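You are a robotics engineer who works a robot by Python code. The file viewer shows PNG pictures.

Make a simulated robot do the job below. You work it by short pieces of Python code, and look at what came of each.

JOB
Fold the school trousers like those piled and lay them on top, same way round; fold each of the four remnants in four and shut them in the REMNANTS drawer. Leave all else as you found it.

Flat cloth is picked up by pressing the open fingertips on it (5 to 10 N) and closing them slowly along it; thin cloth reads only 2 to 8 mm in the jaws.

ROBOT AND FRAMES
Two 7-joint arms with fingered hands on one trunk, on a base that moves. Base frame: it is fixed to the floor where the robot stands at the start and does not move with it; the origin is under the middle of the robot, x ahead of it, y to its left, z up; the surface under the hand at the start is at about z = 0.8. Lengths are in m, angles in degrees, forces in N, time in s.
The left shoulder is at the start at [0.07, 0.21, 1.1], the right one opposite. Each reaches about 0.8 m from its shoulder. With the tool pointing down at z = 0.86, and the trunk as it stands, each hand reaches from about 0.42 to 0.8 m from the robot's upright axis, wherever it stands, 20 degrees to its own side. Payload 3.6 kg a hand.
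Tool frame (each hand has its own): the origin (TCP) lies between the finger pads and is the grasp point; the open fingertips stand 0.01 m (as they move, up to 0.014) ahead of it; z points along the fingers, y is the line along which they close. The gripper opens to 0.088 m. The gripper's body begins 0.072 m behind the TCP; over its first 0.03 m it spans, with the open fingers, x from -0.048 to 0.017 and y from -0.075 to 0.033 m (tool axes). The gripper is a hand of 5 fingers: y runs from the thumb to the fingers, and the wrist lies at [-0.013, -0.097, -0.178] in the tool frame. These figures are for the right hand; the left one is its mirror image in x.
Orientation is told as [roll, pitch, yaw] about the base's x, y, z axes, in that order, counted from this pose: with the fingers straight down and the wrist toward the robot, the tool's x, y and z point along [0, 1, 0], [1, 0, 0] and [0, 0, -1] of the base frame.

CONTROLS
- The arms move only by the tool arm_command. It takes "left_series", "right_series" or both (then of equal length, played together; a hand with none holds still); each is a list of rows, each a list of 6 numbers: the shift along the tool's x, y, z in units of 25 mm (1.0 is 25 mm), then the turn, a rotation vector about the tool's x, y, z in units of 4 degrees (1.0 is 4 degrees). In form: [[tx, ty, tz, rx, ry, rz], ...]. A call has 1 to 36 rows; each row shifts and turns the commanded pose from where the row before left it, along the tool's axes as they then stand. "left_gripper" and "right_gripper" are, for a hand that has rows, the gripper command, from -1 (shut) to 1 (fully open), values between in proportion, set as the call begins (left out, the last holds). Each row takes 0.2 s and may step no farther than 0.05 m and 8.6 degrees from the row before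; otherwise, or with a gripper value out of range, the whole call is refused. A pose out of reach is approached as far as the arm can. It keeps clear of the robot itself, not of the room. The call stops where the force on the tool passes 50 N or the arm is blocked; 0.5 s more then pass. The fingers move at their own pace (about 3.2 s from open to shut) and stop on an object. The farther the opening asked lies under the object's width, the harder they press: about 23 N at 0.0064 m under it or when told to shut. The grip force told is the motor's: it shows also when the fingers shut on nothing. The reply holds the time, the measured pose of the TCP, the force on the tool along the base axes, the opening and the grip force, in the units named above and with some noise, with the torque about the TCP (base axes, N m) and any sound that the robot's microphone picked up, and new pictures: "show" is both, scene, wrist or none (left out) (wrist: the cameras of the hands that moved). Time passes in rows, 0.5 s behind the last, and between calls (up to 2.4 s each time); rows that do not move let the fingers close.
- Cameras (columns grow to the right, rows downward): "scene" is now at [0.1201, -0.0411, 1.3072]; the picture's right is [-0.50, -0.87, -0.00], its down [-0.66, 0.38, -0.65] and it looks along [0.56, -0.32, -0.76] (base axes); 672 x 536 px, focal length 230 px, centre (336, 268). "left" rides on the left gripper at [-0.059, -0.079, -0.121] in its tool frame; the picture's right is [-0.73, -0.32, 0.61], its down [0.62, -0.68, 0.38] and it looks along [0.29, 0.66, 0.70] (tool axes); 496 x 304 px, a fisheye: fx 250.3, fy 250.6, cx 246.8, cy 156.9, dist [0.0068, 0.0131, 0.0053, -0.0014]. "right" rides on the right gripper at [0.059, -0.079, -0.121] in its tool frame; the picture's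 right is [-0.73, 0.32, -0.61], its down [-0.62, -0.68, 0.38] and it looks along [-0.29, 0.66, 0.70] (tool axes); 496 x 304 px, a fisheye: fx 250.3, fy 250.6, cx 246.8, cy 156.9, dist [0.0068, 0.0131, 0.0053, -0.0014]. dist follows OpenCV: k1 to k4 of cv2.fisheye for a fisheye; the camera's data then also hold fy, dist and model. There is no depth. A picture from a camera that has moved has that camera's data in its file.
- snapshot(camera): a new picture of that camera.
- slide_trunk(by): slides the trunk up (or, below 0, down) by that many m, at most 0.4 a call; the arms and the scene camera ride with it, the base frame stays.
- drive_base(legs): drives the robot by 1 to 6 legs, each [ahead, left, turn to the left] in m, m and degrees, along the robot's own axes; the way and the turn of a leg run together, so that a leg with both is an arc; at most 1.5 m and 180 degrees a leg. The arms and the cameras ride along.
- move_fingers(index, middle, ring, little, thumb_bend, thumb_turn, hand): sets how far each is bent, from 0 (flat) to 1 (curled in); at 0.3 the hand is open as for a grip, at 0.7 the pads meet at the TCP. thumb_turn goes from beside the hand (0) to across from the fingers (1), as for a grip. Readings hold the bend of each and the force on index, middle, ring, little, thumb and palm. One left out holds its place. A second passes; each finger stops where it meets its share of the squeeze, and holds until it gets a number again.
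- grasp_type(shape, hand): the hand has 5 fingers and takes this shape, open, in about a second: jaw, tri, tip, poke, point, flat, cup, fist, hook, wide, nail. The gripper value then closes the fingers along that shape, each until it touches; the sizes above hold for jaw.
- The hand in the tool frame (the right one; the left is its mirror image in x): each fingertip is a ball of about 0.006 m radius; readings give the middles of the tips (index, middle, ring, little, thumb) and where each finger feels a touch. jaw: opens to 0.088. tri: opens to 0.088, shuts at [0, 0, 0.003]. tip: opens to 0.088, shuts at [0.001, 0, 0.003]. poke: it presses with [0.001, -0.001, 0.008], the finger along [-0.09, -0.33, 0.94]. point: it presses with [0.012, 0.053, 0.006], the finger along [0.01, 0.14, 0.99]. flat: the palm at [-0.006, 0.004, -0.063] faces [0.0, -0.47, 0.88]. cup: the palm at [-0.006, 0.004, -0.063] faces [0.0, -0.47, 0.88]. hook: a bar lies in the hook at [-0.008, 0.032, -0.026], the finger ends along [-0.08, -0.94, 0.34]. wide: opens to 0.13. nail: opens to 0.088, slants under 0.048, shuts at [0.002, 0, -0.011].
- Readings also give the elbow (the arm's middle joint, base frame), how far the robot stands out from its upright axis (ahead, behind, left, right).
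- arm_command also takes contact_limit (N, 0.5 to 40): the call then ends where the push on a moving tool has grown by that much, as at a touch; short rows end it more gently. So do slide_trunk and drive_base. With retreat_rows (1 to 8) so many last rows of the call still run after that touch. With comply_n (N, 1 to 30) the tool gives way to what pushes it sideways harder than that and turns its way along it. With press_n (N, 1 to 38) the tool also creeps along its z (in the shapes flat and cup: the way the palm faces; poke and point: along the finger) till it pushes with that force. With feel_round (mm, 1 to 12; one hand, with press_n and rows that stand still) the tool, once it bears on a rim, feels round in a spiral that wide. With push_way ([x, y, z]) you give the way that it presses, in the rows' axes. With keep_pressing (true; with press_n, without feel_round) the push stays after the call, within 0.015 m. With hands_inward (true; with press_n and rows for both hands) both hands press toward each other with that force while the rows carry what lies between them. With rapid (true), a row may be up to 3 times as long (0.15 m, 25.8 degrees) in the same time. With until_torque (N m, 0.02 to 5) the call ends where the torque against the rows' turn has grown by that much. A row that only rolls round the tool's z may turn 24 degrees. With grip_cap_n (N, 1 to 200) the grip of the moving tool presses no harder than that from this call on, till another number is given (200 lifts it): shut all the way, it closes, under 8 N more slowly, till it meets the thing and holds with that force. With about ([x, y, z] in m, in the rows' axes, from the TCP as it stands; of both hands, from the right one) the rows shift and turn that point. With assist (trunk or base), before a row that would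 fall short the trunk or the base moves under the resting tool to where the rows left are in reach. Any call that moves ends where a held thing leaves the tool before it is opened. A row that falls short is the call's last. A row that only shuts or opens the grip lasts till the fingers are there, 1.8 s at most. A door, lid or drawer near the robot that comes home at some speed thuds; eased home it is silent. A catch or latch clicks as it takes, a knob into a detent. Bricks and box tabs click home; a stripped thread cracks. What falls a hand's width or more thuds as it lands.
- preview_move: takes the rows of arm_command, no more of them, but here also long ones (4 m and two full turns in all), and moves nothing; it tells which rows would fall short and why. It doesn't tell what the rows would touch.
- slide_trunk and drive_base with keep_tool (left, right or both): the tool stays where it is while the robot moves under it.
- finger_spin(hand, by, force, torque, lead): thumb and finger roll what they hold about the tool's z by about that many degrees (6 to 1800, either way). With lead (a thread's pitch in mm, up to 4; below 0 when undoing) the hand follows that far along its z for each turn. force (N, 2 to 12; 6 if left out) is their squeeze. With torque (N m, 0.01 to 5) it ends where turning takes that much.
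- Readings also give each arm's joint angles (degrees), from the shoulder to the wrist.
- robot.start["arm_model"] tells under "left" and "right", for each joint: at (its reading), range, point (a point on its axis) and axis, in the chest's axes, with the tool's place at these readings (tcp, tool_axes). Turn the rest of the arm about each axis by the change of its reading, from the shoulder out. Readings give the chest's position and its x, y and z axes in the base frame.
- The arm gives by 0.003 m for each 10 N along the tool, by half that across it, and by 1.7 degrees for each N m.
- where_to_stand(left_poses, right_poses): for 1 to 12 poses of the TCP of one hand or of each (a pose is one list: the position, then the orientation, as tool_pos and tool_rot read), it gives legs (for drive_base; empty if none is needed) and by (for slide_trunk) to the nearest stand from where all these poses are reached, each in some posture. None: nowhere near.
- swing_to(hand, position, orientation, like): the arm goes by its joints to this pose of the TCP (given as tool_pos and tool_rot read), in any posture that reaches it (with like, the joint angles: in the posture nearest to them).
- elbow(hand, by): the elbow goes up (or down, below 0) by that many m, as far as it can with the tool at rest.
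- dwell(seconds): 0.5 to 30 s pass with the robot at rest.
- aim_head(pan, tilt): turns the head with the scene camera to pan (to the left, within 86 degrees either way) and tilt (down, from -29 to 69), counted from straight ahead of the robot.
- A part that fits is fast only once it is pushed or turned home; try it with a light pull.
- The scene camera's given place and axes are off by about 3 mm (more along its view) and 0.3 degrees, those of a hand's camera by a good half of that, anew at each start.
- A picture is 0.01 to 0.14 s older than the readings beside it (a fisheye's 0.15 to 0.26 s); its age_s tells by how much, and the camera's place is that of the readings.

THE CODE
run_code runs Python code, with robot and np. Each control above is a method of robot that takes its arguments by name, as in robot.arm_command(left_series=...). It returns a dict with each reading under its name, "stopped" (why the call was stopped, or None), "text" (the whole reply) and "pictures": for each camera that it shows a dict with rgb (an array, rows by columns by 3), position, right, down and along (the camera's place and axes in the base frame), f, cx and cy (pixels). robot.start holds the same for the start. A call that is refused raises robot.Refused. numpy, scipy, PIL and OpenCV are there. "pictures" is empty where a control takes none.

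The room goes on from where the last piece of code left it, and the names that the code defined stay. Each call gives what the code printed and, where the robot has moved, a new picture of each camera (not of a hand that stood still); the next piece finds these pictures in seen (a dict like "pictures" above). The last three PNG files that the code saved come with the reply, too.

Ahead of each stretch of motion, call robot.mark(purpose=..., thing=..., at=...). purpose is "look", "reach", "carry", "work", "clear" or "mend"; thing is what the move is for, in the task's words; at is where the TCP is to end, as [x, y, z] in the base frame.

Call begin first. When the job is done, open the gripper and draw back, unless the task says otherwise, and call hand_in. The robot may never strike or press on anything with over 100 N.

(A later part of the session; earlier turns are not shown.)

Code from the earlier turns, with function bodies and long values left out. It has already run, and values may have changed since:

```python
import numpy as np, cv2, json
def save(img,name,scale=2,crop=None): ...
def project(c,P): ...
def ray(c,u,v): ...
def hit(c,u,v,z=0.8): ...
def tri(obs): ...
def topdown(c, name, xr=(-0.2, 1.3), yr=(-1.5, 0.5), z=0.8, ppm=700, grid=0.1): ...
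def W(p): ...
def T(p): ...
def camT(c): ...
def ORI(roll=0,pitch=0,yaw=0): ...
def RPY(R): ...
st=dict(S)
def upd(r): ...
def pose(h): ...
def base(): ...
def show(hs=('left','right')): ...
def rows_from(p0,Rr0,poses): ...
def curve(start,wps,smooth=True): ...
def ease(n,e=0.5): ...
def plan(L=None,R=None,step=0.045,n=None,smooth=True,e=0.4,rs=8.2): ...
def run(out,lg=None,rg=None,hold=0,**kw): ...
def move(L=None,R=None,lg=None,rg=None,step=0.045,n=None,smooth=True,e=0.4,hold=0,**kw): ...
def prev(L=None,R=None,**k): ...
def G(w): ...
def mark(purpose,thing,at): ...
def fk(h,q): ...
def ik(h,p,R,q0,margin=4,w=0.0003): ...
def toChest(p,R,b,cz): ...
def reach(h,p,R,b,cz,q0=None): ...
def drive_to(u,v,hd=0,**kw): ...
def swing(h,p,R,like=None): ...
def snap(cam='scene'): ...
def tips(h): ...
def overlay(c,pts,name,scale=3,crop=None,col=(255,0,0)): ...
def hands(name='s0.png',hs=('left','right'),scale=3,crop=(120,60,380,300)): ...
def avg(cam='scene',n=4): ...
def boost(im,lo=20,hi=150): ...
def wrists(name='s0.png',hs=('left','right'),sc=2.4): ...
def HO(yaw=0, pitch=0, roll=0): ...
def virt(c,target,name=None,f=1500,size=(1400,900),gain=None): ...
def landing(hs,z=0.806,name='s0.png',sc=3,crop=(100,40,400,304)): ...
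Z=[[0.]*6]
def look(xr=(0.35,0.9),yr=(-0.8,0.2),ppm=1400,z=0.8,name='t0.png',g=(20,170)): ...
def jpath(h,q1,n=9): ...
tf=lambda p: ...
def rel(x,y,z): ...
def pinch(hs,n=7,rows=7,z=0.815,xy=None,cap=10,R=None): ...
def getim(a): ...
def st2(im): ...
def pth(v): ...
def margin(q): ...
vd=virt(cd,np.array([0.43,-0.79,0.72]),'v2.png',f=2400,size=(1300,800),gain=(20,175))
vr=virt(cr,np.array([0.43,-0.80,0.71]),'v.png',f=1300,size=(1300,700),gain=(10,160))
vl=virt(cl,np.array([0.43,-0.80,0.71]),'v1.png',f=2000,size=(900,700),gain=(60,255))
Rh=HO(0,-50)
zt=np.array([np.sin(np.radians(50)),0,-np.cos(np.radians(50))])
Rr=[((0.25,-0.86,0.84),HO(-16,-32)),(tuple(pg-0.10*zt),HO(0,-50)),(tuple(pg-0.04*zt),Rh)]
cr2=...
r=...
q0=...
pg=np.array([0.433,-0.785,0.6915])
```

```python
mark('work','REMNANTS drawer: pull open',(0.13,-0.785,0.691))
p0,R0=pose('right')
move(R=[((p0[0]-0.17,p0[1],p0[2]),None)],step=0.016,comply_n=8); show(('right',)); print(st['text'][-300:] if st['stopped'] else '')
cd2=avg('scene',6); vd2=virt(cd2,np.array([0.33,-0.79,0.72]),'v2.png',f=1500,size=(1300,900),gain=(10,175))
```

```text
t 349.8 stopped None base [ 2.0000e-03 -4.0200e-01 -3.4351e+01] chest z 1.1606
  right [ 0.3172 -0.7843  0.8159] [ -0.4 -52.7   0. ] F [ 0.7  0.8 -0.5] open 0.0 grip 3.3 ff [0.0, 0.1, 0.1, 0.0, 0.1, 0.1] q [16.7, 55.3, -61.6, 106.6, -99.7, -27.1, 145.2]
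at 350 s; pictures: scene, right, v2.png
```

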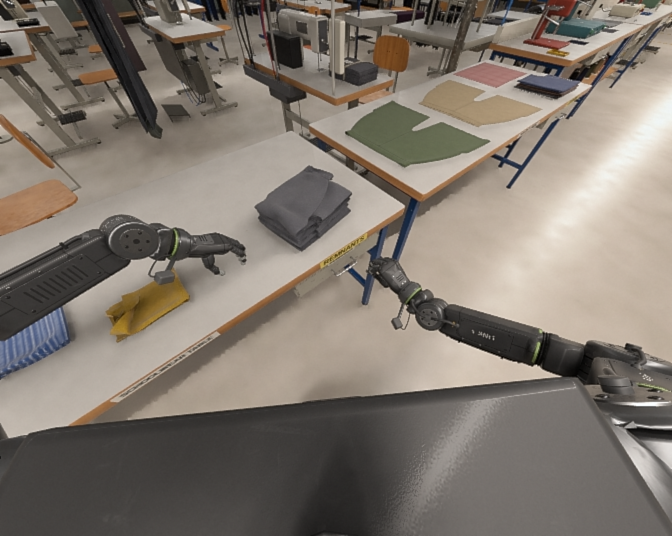

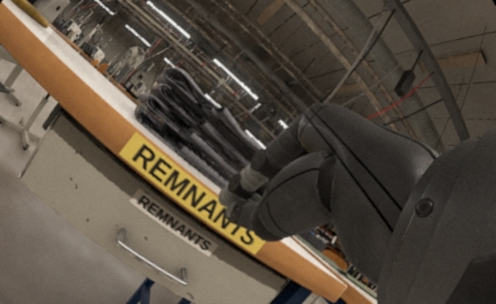

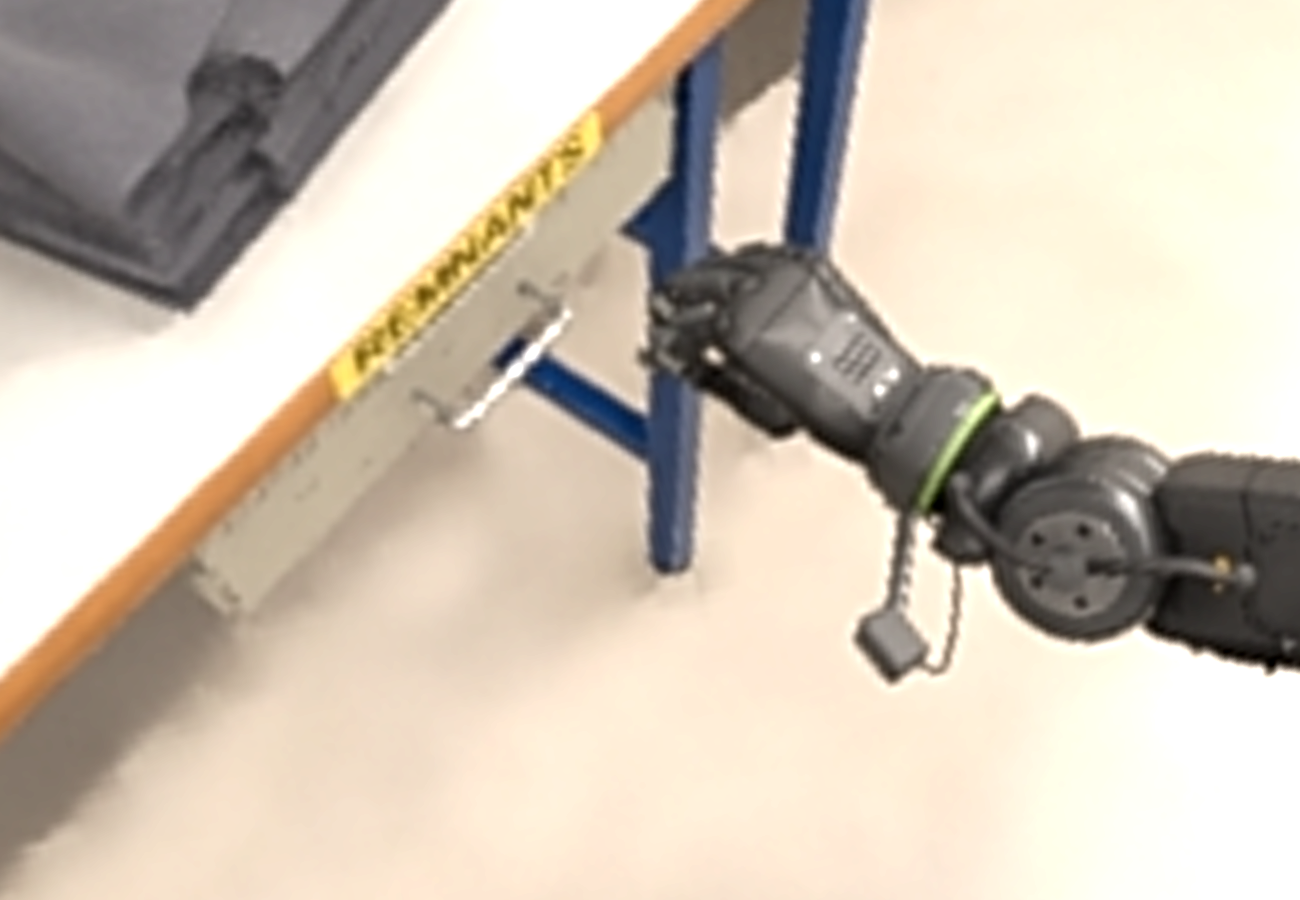

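```python
print(st['text'])
cr3=avg('right',8)
v3=virt(cr3,np.array([0.455,-0.76,0.72]),'v.png',f=700,size=(1400,700),gain=(10,150))
print(tri([(cr3,120,240),(cr2,508/3,580/3)]))
```

```text
time: 349.8
left_tool_pos: [0.3006, -0.6324, 0.8999]
left_tool_rot: [-0.4, -5.1, -113.6]
left_force: [0.2, 0.3, 0.3]
left_wrist_torque: [-0.03, 0.0, 0.02]
left_opening: 0.0394
left_grasp_force: 0.1
left_shape: jaw
left_bend: [0.52, 0.52, 0.52, 0.52, 0.52, 1.0]
left_finger forces: [0.1, 0.0, 0.0, 0.0, 0.0, 0.0]
left_fingertips: [[-0.0048, 0.0261, 0.0027], [0.0094, 0.0262, 0.0041], [0.0229, 0.0254, -0.0001], [0.0353, 0.0281, -0.0106], [0.0001, -0.0263, 0.0022]]
left_joint angles: [49.8, 70.2, -60.0, 114.2, 90.8, -47.9, -23.6]
left_elbow: [0.361, -0.242, 1.089]
right_tool_pos: [0.0173, -0.8458, 0.8159]
right_tool_rot: [-0.4, -52.7, -20.8]
right_force: [0.9, 0.5, -0.5]
right_wrist_torque: [-0.01, 0.0, -0.23]
right_opening: 0.0
right_grasp_force: 3.3
right_shape: jaw
right_bend: [0.71, 0.71, 0.71, 0.71, 0.68, 1.0]
right_finger forces: [0.0, 0.1, 0.1, 0.0, 0.1, 0.1]
right_fingertips: [[0.006, -0.0024, 0.0023], [-0.0091, 0.0019, 0.0036], [-0.0236, 0.0007, 0.0001], [-0.0354, 0.0073, -0.0112], [-0.0027, -0.0058, 0.0011]]
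right_joint angles: [16.7, 55.3, -61.6, 106.6, -99.7, -27.1, 145.2]
right_elbow: [-0.434, -0.742, 0.977]
right joints allow a turn about the tool's z of: [120.0, -100.0]
trunk travel left (down, up): [-0.697, 0.243]
robot x, y, heading: [-0.1416, -0.3763, -55.2]
stands out: [0.52, 0.27, 0.56, 0.52]
chest position: [-0.142, -0.3751, 1.1606]
chest axes: [[0.566, -0.8244, -0.002], [0.8244, 0.566, -0.0002], [0.0013, -0.0015, 1.0]]
head pan, tilt: [-5.1, 55.0]
(array([ 0.43824544, -0.75220534,  0.69076069]), [array([0.2, 0.3]), array([-0.4, -0.4])])
at 350 s; pictures: v.png
```

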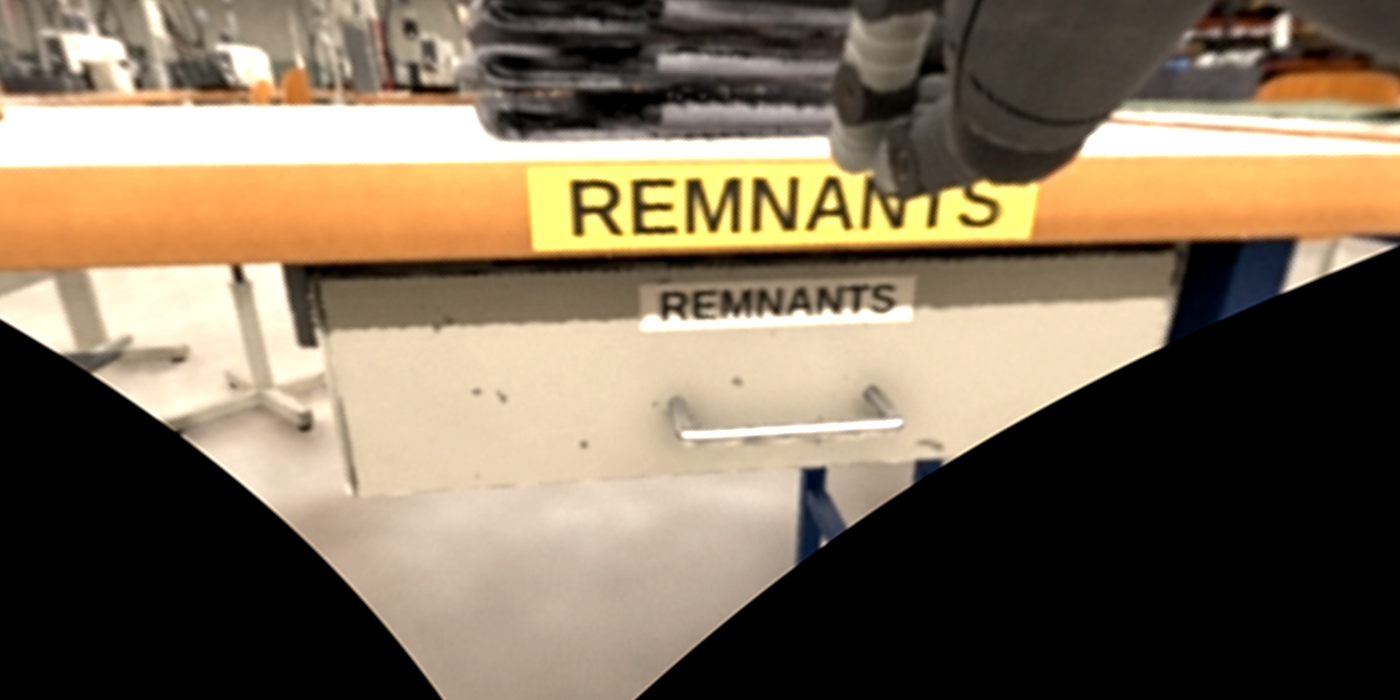

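```python
Rk=HO(0,-55)
for q00 in (np.array(st['right_joint angles']),np.array([20,30,-50,60,40,40,0.])):
    q0=q00
    for p in ((0.38,-0.781,0.69),(0.438,-0.781,0.685),(0.433,-0.781,0.652),(0.28,-0.781,0.652),(0.11,-0.781,0.652)):
        q,e,el=reach('right',p,Rk,base(),1.161,q0); q0=q; print(p,q,e,el)
q1,e,el=reach('right',(0.36,-0.781,0.70),Rk,base(),1.161,np.array([20,40,-55,75,50,35,0.])); print(q1,e)
print(jpath('right',q1))
```

```text
(0.38, -0.781, 0.69) [  21.   18.  -68.   45. -133.  -77.  168.] 0.0984 [ 0.18 -0.28  0.89]
(0.438, -0.781, 0.685) [  28.   12.  -77.   36. -124.  -77.  168.] 0.1088 [ 0.22 -0.24  0.9 ]
(0.433, -0.781, 0.652) [  28.   11.  -79.   32. -122.  -77.  168.] 0.1241 [ 0.21 -0.24  0.89]
(0.28, -0.781, 0.652) [   8.   26.  -59.   54. -141.  -77.  168.] 0.1121 [ 0.12 -0.32  0.88]
(0.11, -0.781, 0.652) [ -17.   38.  -44.   71. -149.  -77.  168.] 0.1325 [ 0.02 -0.38  0.91]
(0.38, -0.781, 0.69) [ 13.   6. -23.  35.   0.  77.  15.] 0.0839 [ 0.17 -0.23  0.87]
(0.438, -0.781, 0.685) [ 22.   1. -25.  24.   0.  77.  13.] 0.0966 [ 0.21 -0.2   0.89]
(0.433, -0.781, 0.652) [ 22.   1. -25.  21.   0.  77.  13.] 0.1133 [ 0.21 -0.2   0.89]
(0.28, -0.781, 0.652) [  0.  12. -21.  46.   0.  77.  16.] 0.0974 [ 0.1  -0.26  0.86]
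(0.11, -0.781, 0.652) [-23.  21. -10.  65.   0.  77.  21.] 0.1157 [-0.02 -0.31  0.89]
[ 10.   8. -23.  40.   0.  77.  16.] 0.077
  tcp [ 0.321 -0.782  0.819] rpy [-0. -3. -0.] wrist [ 0.12 -0.79  0.85] elbow [-0.14 -0.85  0.98]
  tcp [ 0.332 -0.803  0.758] rpy [-4.  9. -1.] wrist [ 0.14 -0.81  0.83] elbow [-0.12 -0.83  0.96]
  tcp [ 0.336 -0.803  0.71 ] rpy [-3. 18.  2.] wrist [ 0.16 -0.82  0.81] elbow [-0.1  -0.82  0.94]
  tcp [ 0.339 -0.788  0.68 ] rpy [ 1. 21. 10.] wrist [ 0.17 -0.83  0.79] elbow [-0.09 -0.8   0.92]
  tcp [ 0.345 -0.765  0.67 ] rpy [ 5. 17. 17.] wrist [ 0.18 -0.83  0.76] elbow [-0.07 -0.78  0.9 ]
  tcp [ 0.356 -0.746  0.677] rpy [ 7.  6. 21.] wrist [ 0.18 -0.83  0.74] elbow [-0.06 -0.76  0.89]
  tcp [ 0.365 -0.739  0.697] rpy [ 6. -8. 19.] wrist [ 0.18 -0.82  0.71] elbow [-0.04 -0.73  0.88]
  tcp [ 0.365 -0.749  0.718] rpy [  4. -23.  10.] wrist [ 0.17 -0.8   0.68] elbow [-0.03 -0.71  0.87]
  tcp [ 0.349 -0.771  0.731] rpy [  3. -36.  -6.] wrist [ 0.16 -0.77  0.65] elbow [-0.01 -0.68  0.87]
None
at 350 s; pictures: none, as the robot has not moved
```

```python
import types,builtins
used=set()
def names(co):
    s=set(co.co_names)
    for k in co.co_consts:
        if isinstance(k,types.CodeType): s|=names(k)
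    return s
for k,fv in list(globals().items()):
    if isinstance(fv,types.FunctionType) and fv.__globals__ is globals():
        for n_ in names(fv.__code__):
            if n_ in globals() and not isinstance(globals()[n_],(types.FunctionType,types.ModuleType)): used.add((n_,k))
from collections import defaultdict
dd=defaultdict(list)
for n_,k in used: dd[n_].append(k)
print(dict(dd))
print(R0)
R0=np.array([[0,1,0],[1,0,0],[0,0,-1.]])
print(pose('right'), RPY(pose('right')[1]))
print(HO(0,-50).round(3), Rh.round(3))
```

```text
{'AM': ['fk', 'ik'], 'st': ['pose', 'jpath', 'upd', 'base', 'pinch', 'show', 'f', 'tips'], 'Rot': ['fk', 'toChest', 'f', 'HO', 'ORI', 'RPY', 'jpath', 'curve', 'ik', 'rows_from'], 'Slerp': ['curve'], 'robot': ['prev', 'drive_to', 'swing', 'snap', 'pinch', 'mark', 'run'], 'RT': ['W', 'T', 'pose', 'swing'], 'R0': ['ORI', 'RPY'], 'rng': ['margin'], 'TH': ['base'], 'B': ['tf'], 'R2': ['tf'], 'A': ['tf'], 'Z': ['pinch'], 'PchipInterpolator': ['curve']}
[[-5.05480311e-03  6.42732649e-01  7.66073881e-01]
 [ 9.99964570e-01  8.40553190e-03 -4.54115163e-04]
 [-6.73113308e-03  7.66044443e-01 -6.42752365e-01]]
(array([ 0.31719634, -0.78425979,  0.8159    ]), array([[ 4.69367224e-03,  6.05988176e-01,  7.95459804e-01],
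       [ 9.99980036e-01,  5.21001007e-04, -6.29736280e-03],
       [-4.23056276e-03,  7.95473481e-01, -6.05973633e-01]])) [-4.0000000e-01 -5.2700000e+01  4.9260287e-02]
[[ 0.     0.643  0.766]
 [ 1.     0.     0.   ]
 [ 0.     0.766 -0.643]] [[ 0.     0.643  0.766]
 [ 1.     0.     0.   ]
 [ 0.     0.766 -0.643]]
at 350 s; pictures: none, as the robot has not moved
```

```python
pg=np.array([0.433,-0.785,0.6915])
ph=pg-0.05*zt
q1,e,el=reach('right',ph,Rh,base(),1.161,np.array([20,40,-55,75,50,35,0.])); print(q1,e)
jpath('right',q1)
q0=q1
for u in (0.433,0.3,0.2,0.1):
    q,e,el=reach('right',(u,-0.785,0.6915),Rh,base(),1.161,q0); q0=q; print(q,e)
print(tri([(v3,686,436),(vd2,458,422),(vl,472,500)]))
```

```text
[ 20.  33. -58.  76.  48.  24.  -8.] 0.0
  tcp [ 0.321 -0.782  0.819] rpy [ -1. -53.   1.] wrist [ 0.12 -0.79  0.85] elbow [-0.14 -0.85  0.98]
  tcp [ 0.323 -0.796  0.773] rpy [ -4. -43.  -0.] wrist [ 0.13 -0.8   0.84] elbow [-0.13 -0.84  0.97]
  tcp [ 0.322 -0.794  0.735] rpy [ -4. -35.   1.] wrist [ 0.14 -0.8   0.83] elbow [-0.12 -0.84  0.96]
  tcp [ 0.323 -0.781  0.709] rpy [ -2. -30.   4.] wrist [ 0.15 -0.8   0.82] elbow [-0.11 -0.83  0.95]
  tcp [ 0.329 -0.764  0.697] rpy [  1. -29.   7.] wrist [ 0.16 -0.8   0.81] elbow [-0.1  -0.82  0.94]
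  tcp [ 0.342 -0.751  0.697] rpy [  3. -32.   9.] wrist [ 0.17 -0.8   0.79] elbow [-0.09 -0.82  0.93]
  tcp [ 0.36  -0.746  0.707] rpy [  4. -38.   9.] wrist [ 0.18 -0.8   0.78] elbow [-0.08 -0.81  0.93]
  tcp [ 0.381 -0.756  0.719] rpy [  3. -45.   6.] wrist [ 0.19 -0.8   0.77] elbow [-0.06 -0.8   0.92]
  tcp [ 0.398 -0.782  0.729] rpy [  1. -51.  -0.] wrist [ 0.2  -0.79  0.77] elbow [-0.05 -0.79  0.91]
[ 28.  24. -65.  57.  44.  30.  -0.] 0.0
[ 10.  42. -60.  80.  48.  34.  -8.] 0.0
[ -1.  54. -60.  87.  49.  44.  -9.] 0.0
[-11.  62. -61.  88.  49.  58.  -9.] 0.0
(array([ 0.42733829, -0.75335668,  0.69697425]), [array([ 6.4, -8.4]), array([0.8, 4.6]), array([-0.7,  9.2])])
at 350 s; pictures: none, as the robot has not moved
```

```python
mark('mend','REMNANTS drawer handle',pg)
swing('right',pg-0.06*zt,Rh,like=[float(x) for x in q1])
move(R=[(tuple(pg-0.028*zt),Rh)],n=5,rg=G(0.03)); show(('right',))
move(R=[(tuple(pg),Rh)],step=0.012,contact_limit=6); show(('right',))
if not st['stopped']:
    upd(robot.arm_command(right_series=Z*5,right_gripper=-1,grip_cap_n=20)); show(('right',)); print(st['right_fingertips'])
wrists('w.png',('right',))
```

```text
t 354.1 stopped None base [ 2.0000e-03 -4.0200e-01 -3.4351e+01] chest z 1.161
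  right [ 0.4113 -0.7845  0.7094] [ -0.3 -50.    0.1] F [ 0.2  0.5 -0.6] open 0.0311 grip 0.0 ff [0.0, 0.0, 0.1, 0.0, 0.1, 0.0] q [22.9, 29.1, -60.1, 68.6, 44.8, 25.7, -4.8]
t 355.7 stopped None base [ 2.0000e-03 -4.0200e-01 -3.4351e+01] chest z 1.161
  right [ 0.4326 -0.7846  0.692 ] [  0.6 -50.   -0.2] F [-1.1  0.2 -0.2] open 0.0311 grip 0.0 ff [0.0, 1.2, 0.1, 0.0, 0.0, 0.0] q [27.6, 24.0, -64.7, 57.5, 42.5, 30.0, 0.7]
t 358.4 stopped None base [ 2.0000e-03 -4.0200e-01 -3.4351e+01] chest z 1.1609
  right [ 0.434  -0.7846  0.6908] [  0.4 -49.9   0. ] F [ 2.1  1.  -0.6] open 0.0 grip 20.1 ff [11.9, 2.3, 2.6, 2.3, 20.3, 0.0] q [27.7, 23.7, -64.8, 57.1, 42.3, 30.1, 0.8]
[[0.0049, -0.0025, 0.0025], [-0.0088, -0.0034, 0.0014], [-0.0223, 0.0009, -0.0003], [-0.0366, 0.0039, -0.0098], [-0.0002, -0.0077, 0.0019]]
at 358 s; pictures: scene, right, w.png
```

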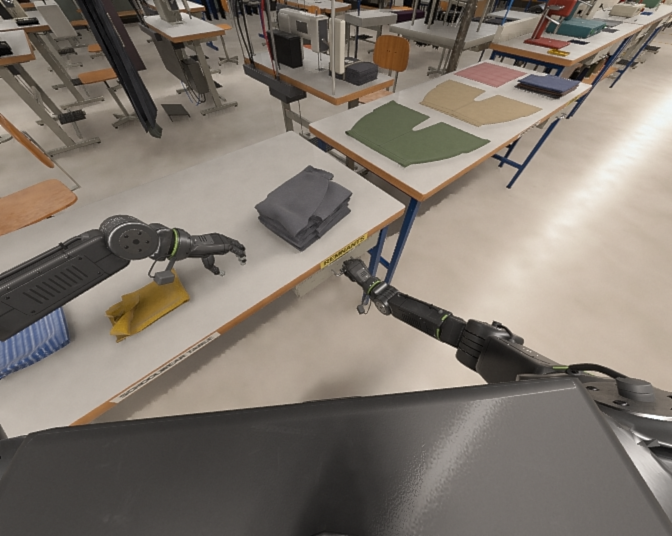

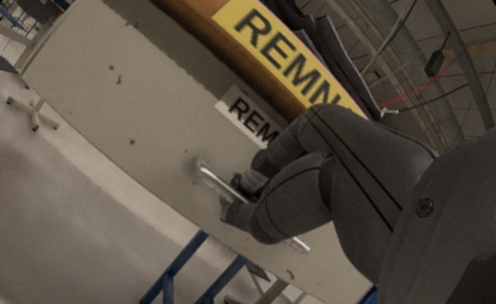

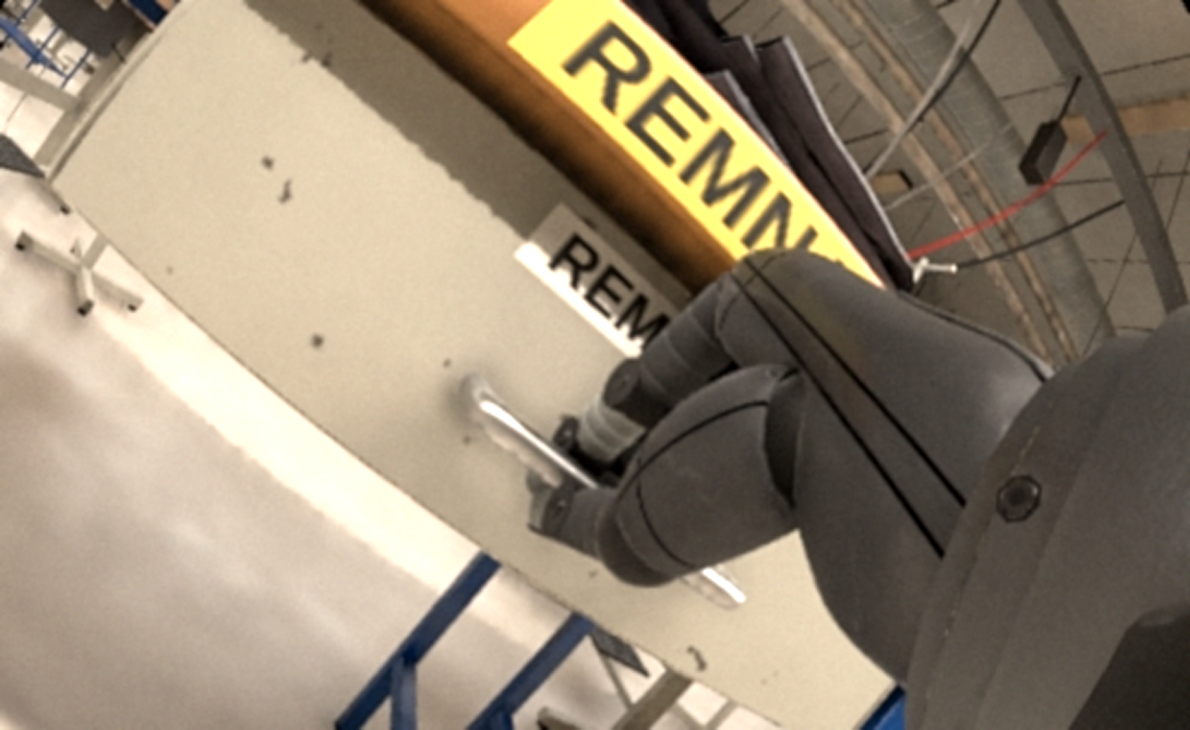

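```python
mark('work','REMNANTS drawer: pull open',(0.13,-0.785,0.691))
pp=pose('right')[0]
move(R=[((pp[0]-0.17,pp[1],pp[2]),Rh)],step=0.016,comply_n=12); show(('right',)); print(st['text'][-300:] if st['stopped'] else '')
cd2=avg('scene',6); vd2=virt(cd2,np.array([0.33,-0.79,0.72]),'v2.png',f=1500,size=(1300,900),gain=(10,175))
```

```text
t 361.5 stopped None base [ 2.0000e-03 -4.0200e-01 -3.4351e+01] chest z 1.1609
  right [ 0.2644 -0.7848  0.6907] [  0.3 -50.   -0.4] F [ 3.1  0.1 -0.9] open 0.0 grip 20.2 ff [11.4, 2.7, 2.7, 2.3, 20.8, 0.0] q [4.4, 45.5, -56.1, 83.8, 44.9, 35.7, -7.0]
at 362 s; pictures: scene, right, v2.png
```

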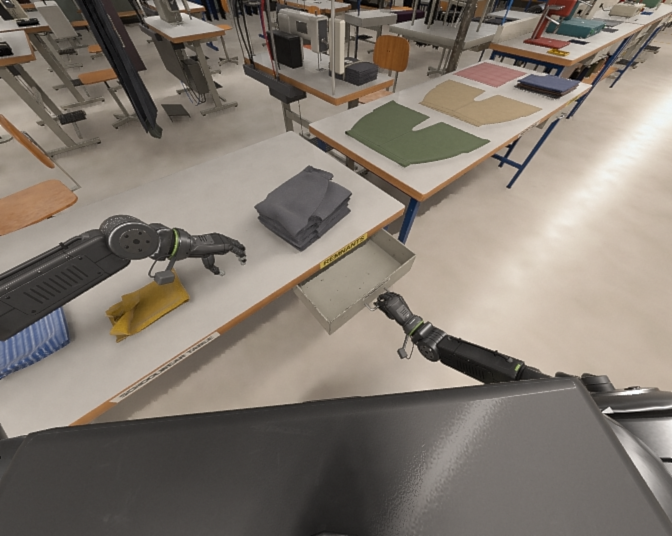

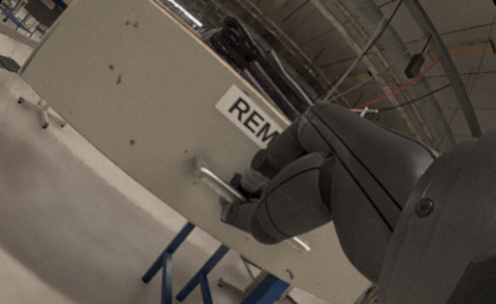

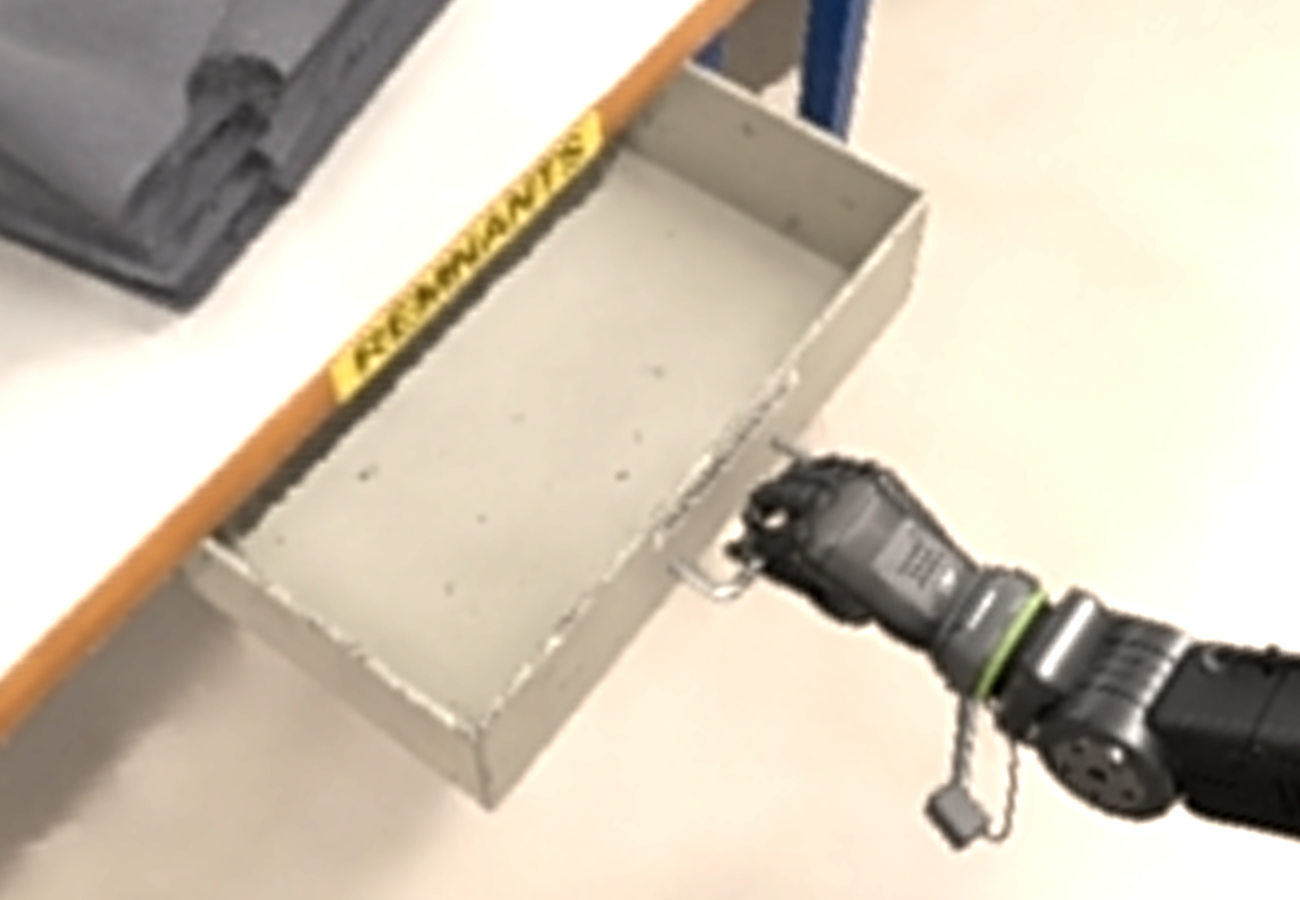

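```python
pp=pose('right')[0]
move(R=[((pp[0]-0.15,pp[1],pp[2]),Rh)],step=0.01,smooth=False,contact_limit=8); show(('right',)); print(st['text'][-300:] if st['stopped'] else '')
cd2=avg('scene',6); vd2=virt(cd2,np.array([0.30,-0.79,0.72]),'v2.png',f=1400,size=(1300,1000),gain=(10,175))
```

```text
t 368.0 stopped None base [ 2.0000e-03 -4.0200e-01 -3.4351e+01] chest z 1.1609
  right [ 0.1144 -0.785   0.6906] [  0.2 -50.1  -0.3] F [ 3.2 -0.2 -0.8] open 0.0 grip 19.7 ff [11.7, 2.5, 2.6, 2.3, 20.7, 0.0] q [-13.6, 59.7, -54.6, 88.8, 44.6, 53.9, -7.0]
at 368 s; pictures: scene, right, v2.png
```

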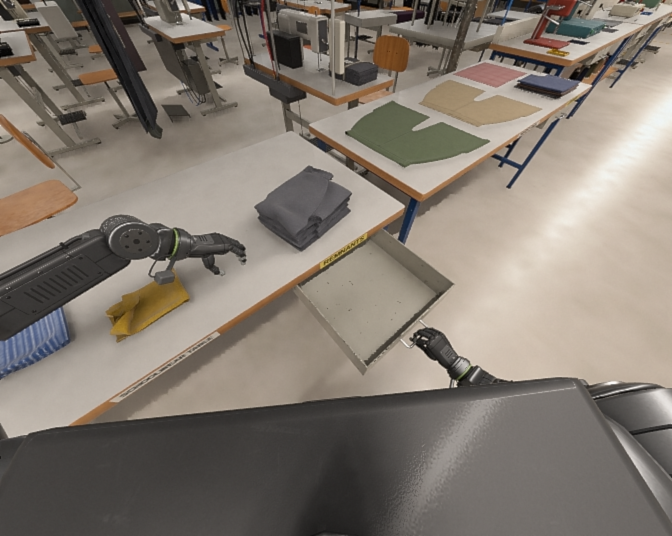

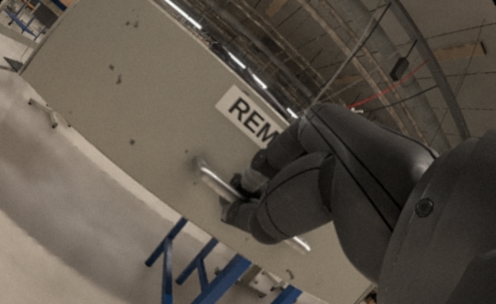

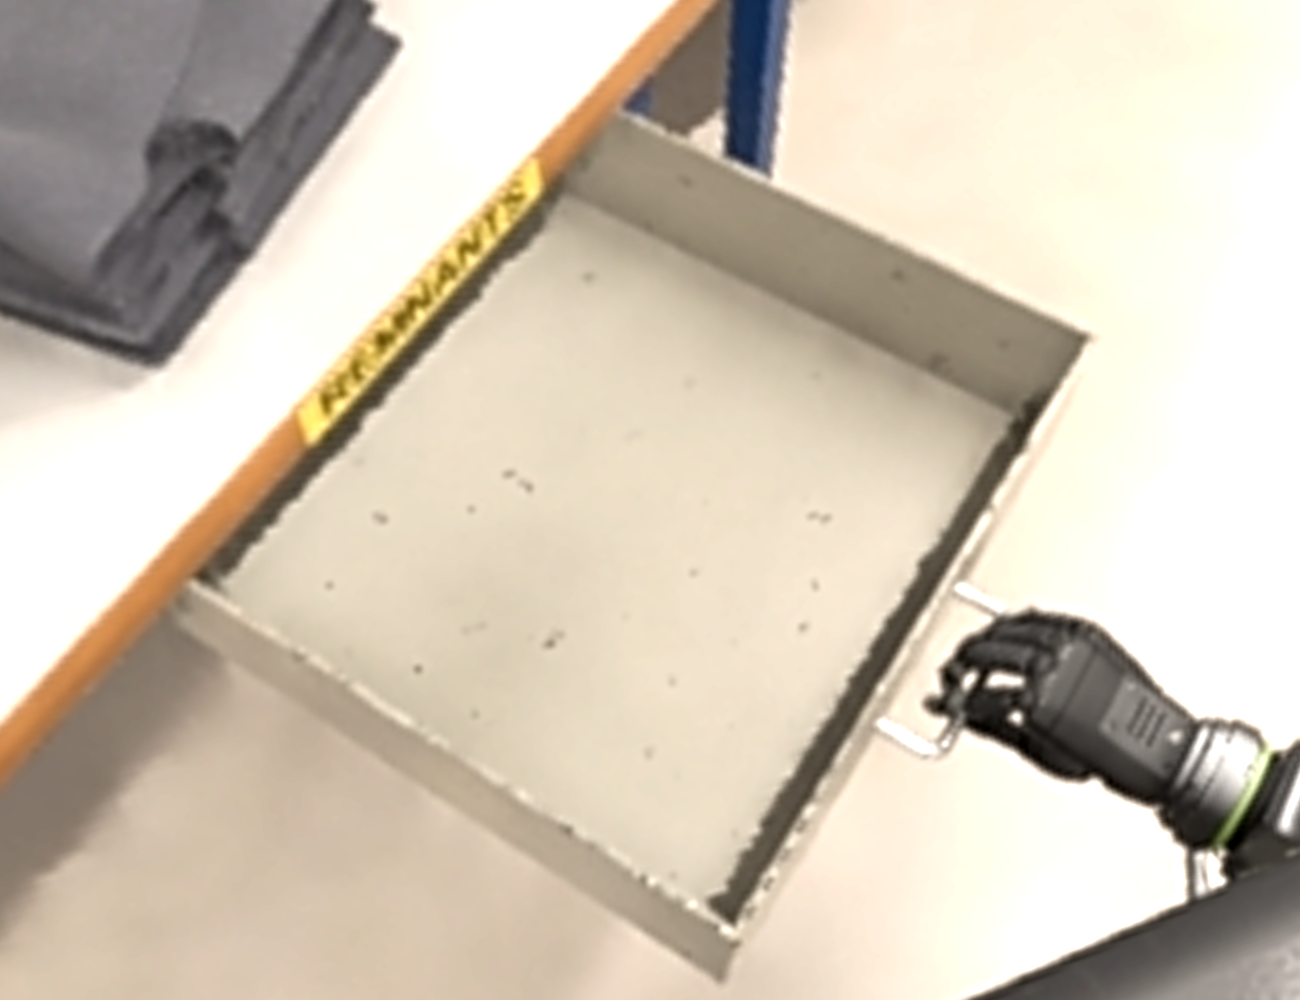

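```python
for nm,p in (('FR',(1092,337)),('FL',(738,938)),('BL',(195,582)),('BR',(622,110))): print(nm,hit(vd2,*p,0.761).round(3))
for zz in (0.66,0.67,0.68): print(zz,[hit(vd2,*p,zz).round(3)[:2] for p in ((570,197),(1005,412),(722,980))])
cs=look((0.5,0.85),(-0.5,0.15),1500,0.812,'t0.png')
PL=np.array([0.632,-0.336,0.845])
L1=[((0.58,-0.39,0.885),HO(-91,-2))]
L2=[((0.62,-0.345,0.865),HO(-90,1)),(tuple(PL),HO(-90,2))]
pp=pose('right')[0]
R2_=[(tuple(pp-0.05*zt),Rh),((0.03,-0.83,0.84),HO(-15,-45)),((0.10,-0.92,1.0),HO(-35,-35))]
r=prev(L1+L2+[((0.632,-0.336,0.81),HO(-90,2)),((0.62,-0.30,0.93),HO(-90,0)),((0.58,-0.33,1.0),HO(-90,-10)),((0.45,-0.55,0.98),HO(-90,-10)),((0.365,-0.76,0.87),HO(-90,-5)),((0.365,-0.915,0.69),HO(-90,0))],None); print(r['text'][:600])
r=prev(None,R2_); print(r['text'][:100])
```

```text
FR [ 0.144 -0.982  0.761]
FL [ 0.141 -0.611  0.761]
BL [ 0.446 -0.613  0.761]
BR [ 0.446 -0.985  0.761]
0.66 [array([ 0.49 , -0.986]), array([ 0.173, -0.987]), array([ 0.144, -0.613])]
0.67 [array([ 0.484, -0.979]), array([ 0.172, -0.979]), array([ 0.143, -0.611])]
0.68 [array([ 0.479, -0.971]), array([ 0.171, -0.972]), array([ 0.143, -0.609])]
39 rows: every row is in reach
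left fingertips at the last pose, as now bent (base frame): [[0.014, -0.972, 0.744], [0.028, -0.978, 0.743], [0.041, -0.982, 0.747], [0.051, -0.988, 0.757], [0.038, -0.925, 0.744]]
every row is in reach
left fingertips at the last pose, as now bent (base frame): [[0.014, -0.972, 0.744], [0.028, -0.978, 0.743], [0.041, -0.982, 0.747], [0.051, -0.988, 0.757], [0.038, -0.925, 0.744]]
11 rows: right hand would fall short: row 9, 10, 11 (row 9: joint 4 at its end (1 is at the shoulder); short by 0.008 m and 1.0 degrees; the last pose is in reach with the trunk moved by 0.05 m; with assist the robot looks for a place from which the rows are in reach)
right fingertips at the last pose, as now bent (base frame): [[-0.231, -0.891, 0.999], [-0.243, -0.897, 0.999], [-0.254, -0.907, 1.001], [-0.266, -0.913, 1.013], [-0.238, -0.889, 0.995]]
right hand would fall short: row 9, 10, 11 (row 9: joint 4 at its end (1 is at the shoulder); short
at 368 s; pictures: scene, t0.png
```

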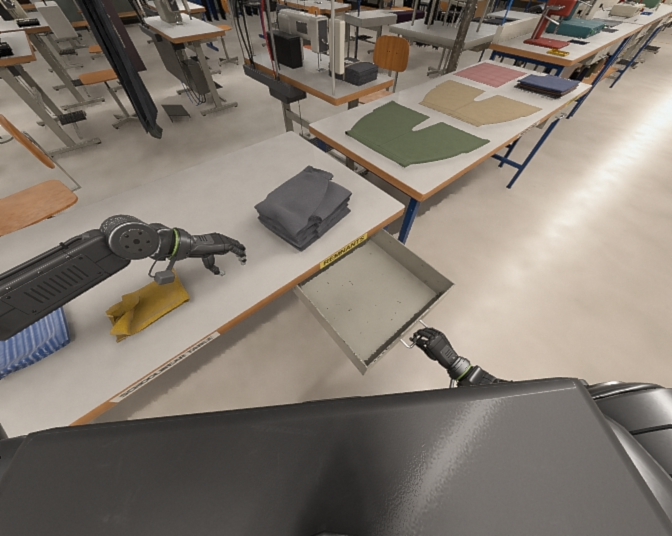

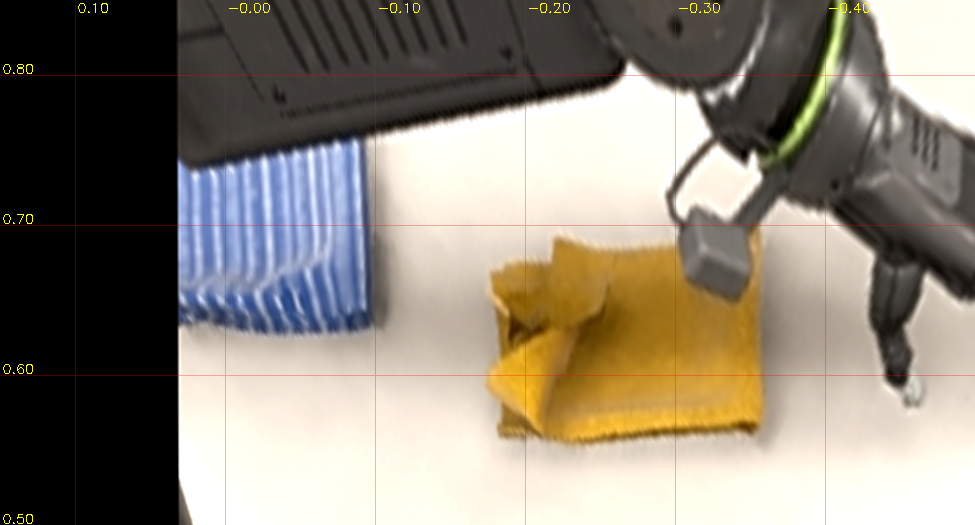

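```python
R2_=[(tuple(pp-0.05*zt),Rh),((0.03,-0.88,0.83),HO(-20,-45)),((0.07,-1.04,1.0),HO(-40,-35))]
r=prev(None,R2_); print(r['text'][:100])
if 'every row' in r['text']:
    mark('clear','REMNANTS drawer handle',(0.07,-1.04,1.0))
    move(R=[(tuple(pp),Rh)],n=4,rg=G(0.032))
    mark('reach','yellow remnant: fold edge',(0.628,-0.34,0.845))
    move(L=[((0.57,-0.40,0.885),HO(-91,-2)),((0.615,-0.35,0.865),HO(-90,1)),((0.628,-0.34,0.845),HO(-90,2))],R=R2_,lg=G(0.036),step=0.035); show(('left','right'))
    landing(('left',),0.803,'s0.png')
    cs=look((0.5,0.85),(-0.5,0.05),1500,0.812,'t0.png')
```

```text
13 rows: every row is in reach
right fingertips at the last pose, as now bent (base frame): [[-0.301, -0.993, 0.999], [-0.314, -0.999, 0.999], [-0.325, -1.008, 1.001], [-0.337, -1.012, 1.013], [-0.308, -0.991, 0.996]]
every row is in reach
right fingertips at the last pose, as now bent (base frame): [[-0.301, -0.993,
t 373.9 stopped None base [ 2.0000e-03 -4.0200e-01 -3.4351e+01] chest z 1.1608
  left [ 0.6284 -0.3395  0.8446] [  0.    1.7 -90.1] F [-0.2  0.2  0.9] open 0.0358 grip 0.0 ff [0.1, 0.0, 0.0, 0.1, 0.1, 0.1] q [43.5, 74.1, -56.2, 84.1, 110.5, -56.3, -60.5]
  right [ 0.0722 -1.0378  1.0015] [ -0.4 -35.1 -39.5] F [ 0.4  0.1 -1.1] open 0.0319 grip 0.1 ff [0.0, 0.0, 0.0, 0.1, 0.1, 0.0] q [-8.6, 134.7, -51.0, 125.7, 121.3, 49.9, -0.7]
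at 374 s; pictures: scene, right, left, s0.png, t0.png
```

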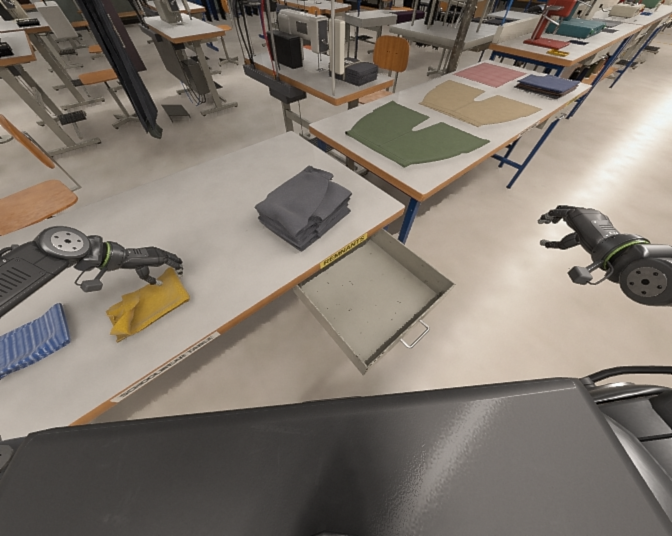

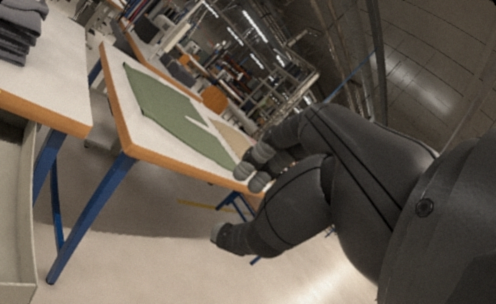

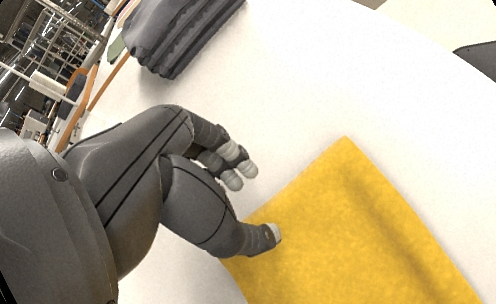

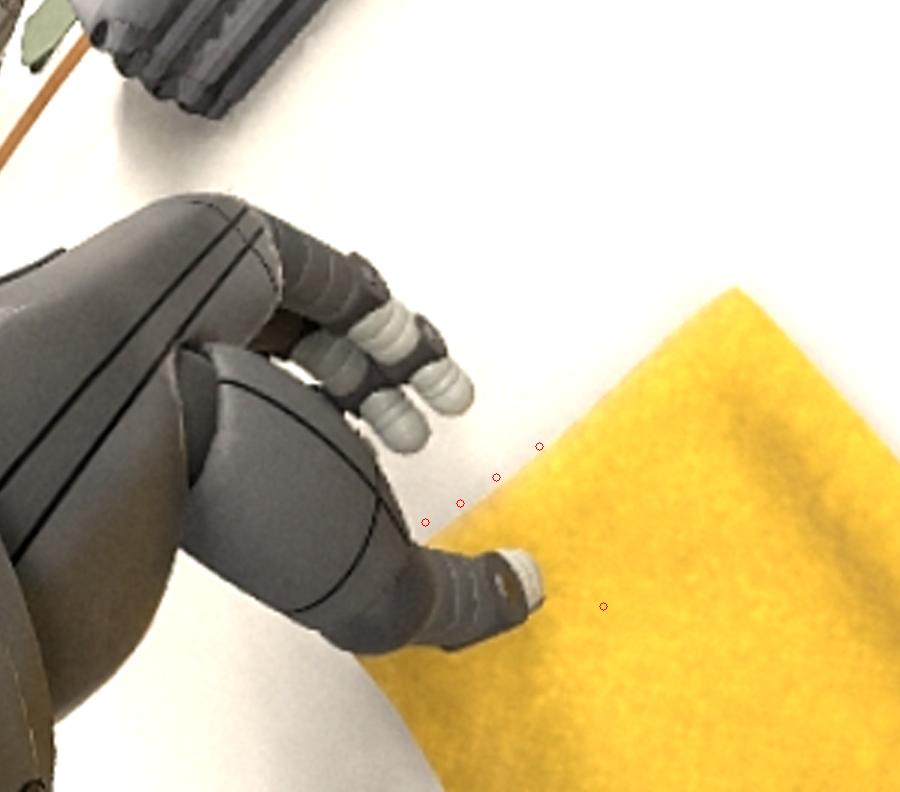

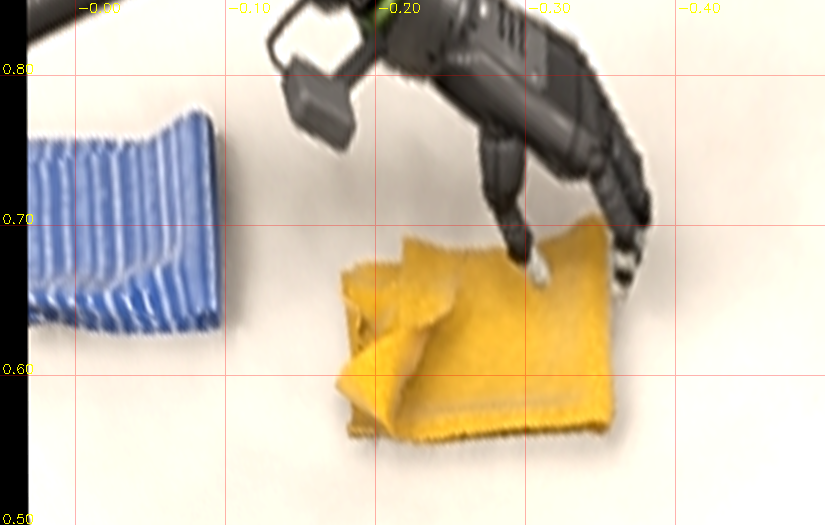

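```python
pinch(('left',),n=8,rows=8,z=0.817,xy={'left':(0.622,-0.339)},cap=13)
mark('carry','yellow remnant',(0.365,-0.93,0.69))
move(L=[((0.622,-0.336,0.84),HO(-90,1)),((0.62,-0.315,0.90),HO(-90,0))],step=0.022); show(('left',)); print(st['left_fingertips'])
wrists('w.png',('left',))
cs=avg(); virt(cs,np.array([0.62,-0.29,0.85]),'v2.png',f=1800,size=(1100,800),gain=(20,170));
```

```text
shut left [ 0.6223 -0.3395  0.8118] [1.9, -0.6, 8.3] 0.0 13.1 [[-0.0055, 0.0019, 0.0027], [0.0095, 0.0008, 0.0037]] [-0.0005, -0.0111, 0.0034]
t 380.7 stopped None base [ 2.0000e-03 -4.0200e-01 -3.4351e+01] chest z 1.1616
  left [ 0.6199 -0.3148  0.8964] [ -0.2   0.4 -90. ] F [0.1 0.3 0.3] open 0.0 grip 13.2 ff [0.0, 0.0, 0.1, 0.1, 0.1, 0.2] q [44.7, 82.0, -54.4, 89.5, 116.2, -58.9, -60.7]
[[-0.0055, 0.0019, 0.0027], [0.0095, 0.0008, 0.0037], [0.0228, -0.0007, 0.0018], [0.0365, 0.0003, -0.0092], [-0.0005, -0.0111, 0.0034]]
at 381 s; pictures: scene, left, w.png, v2.png
```

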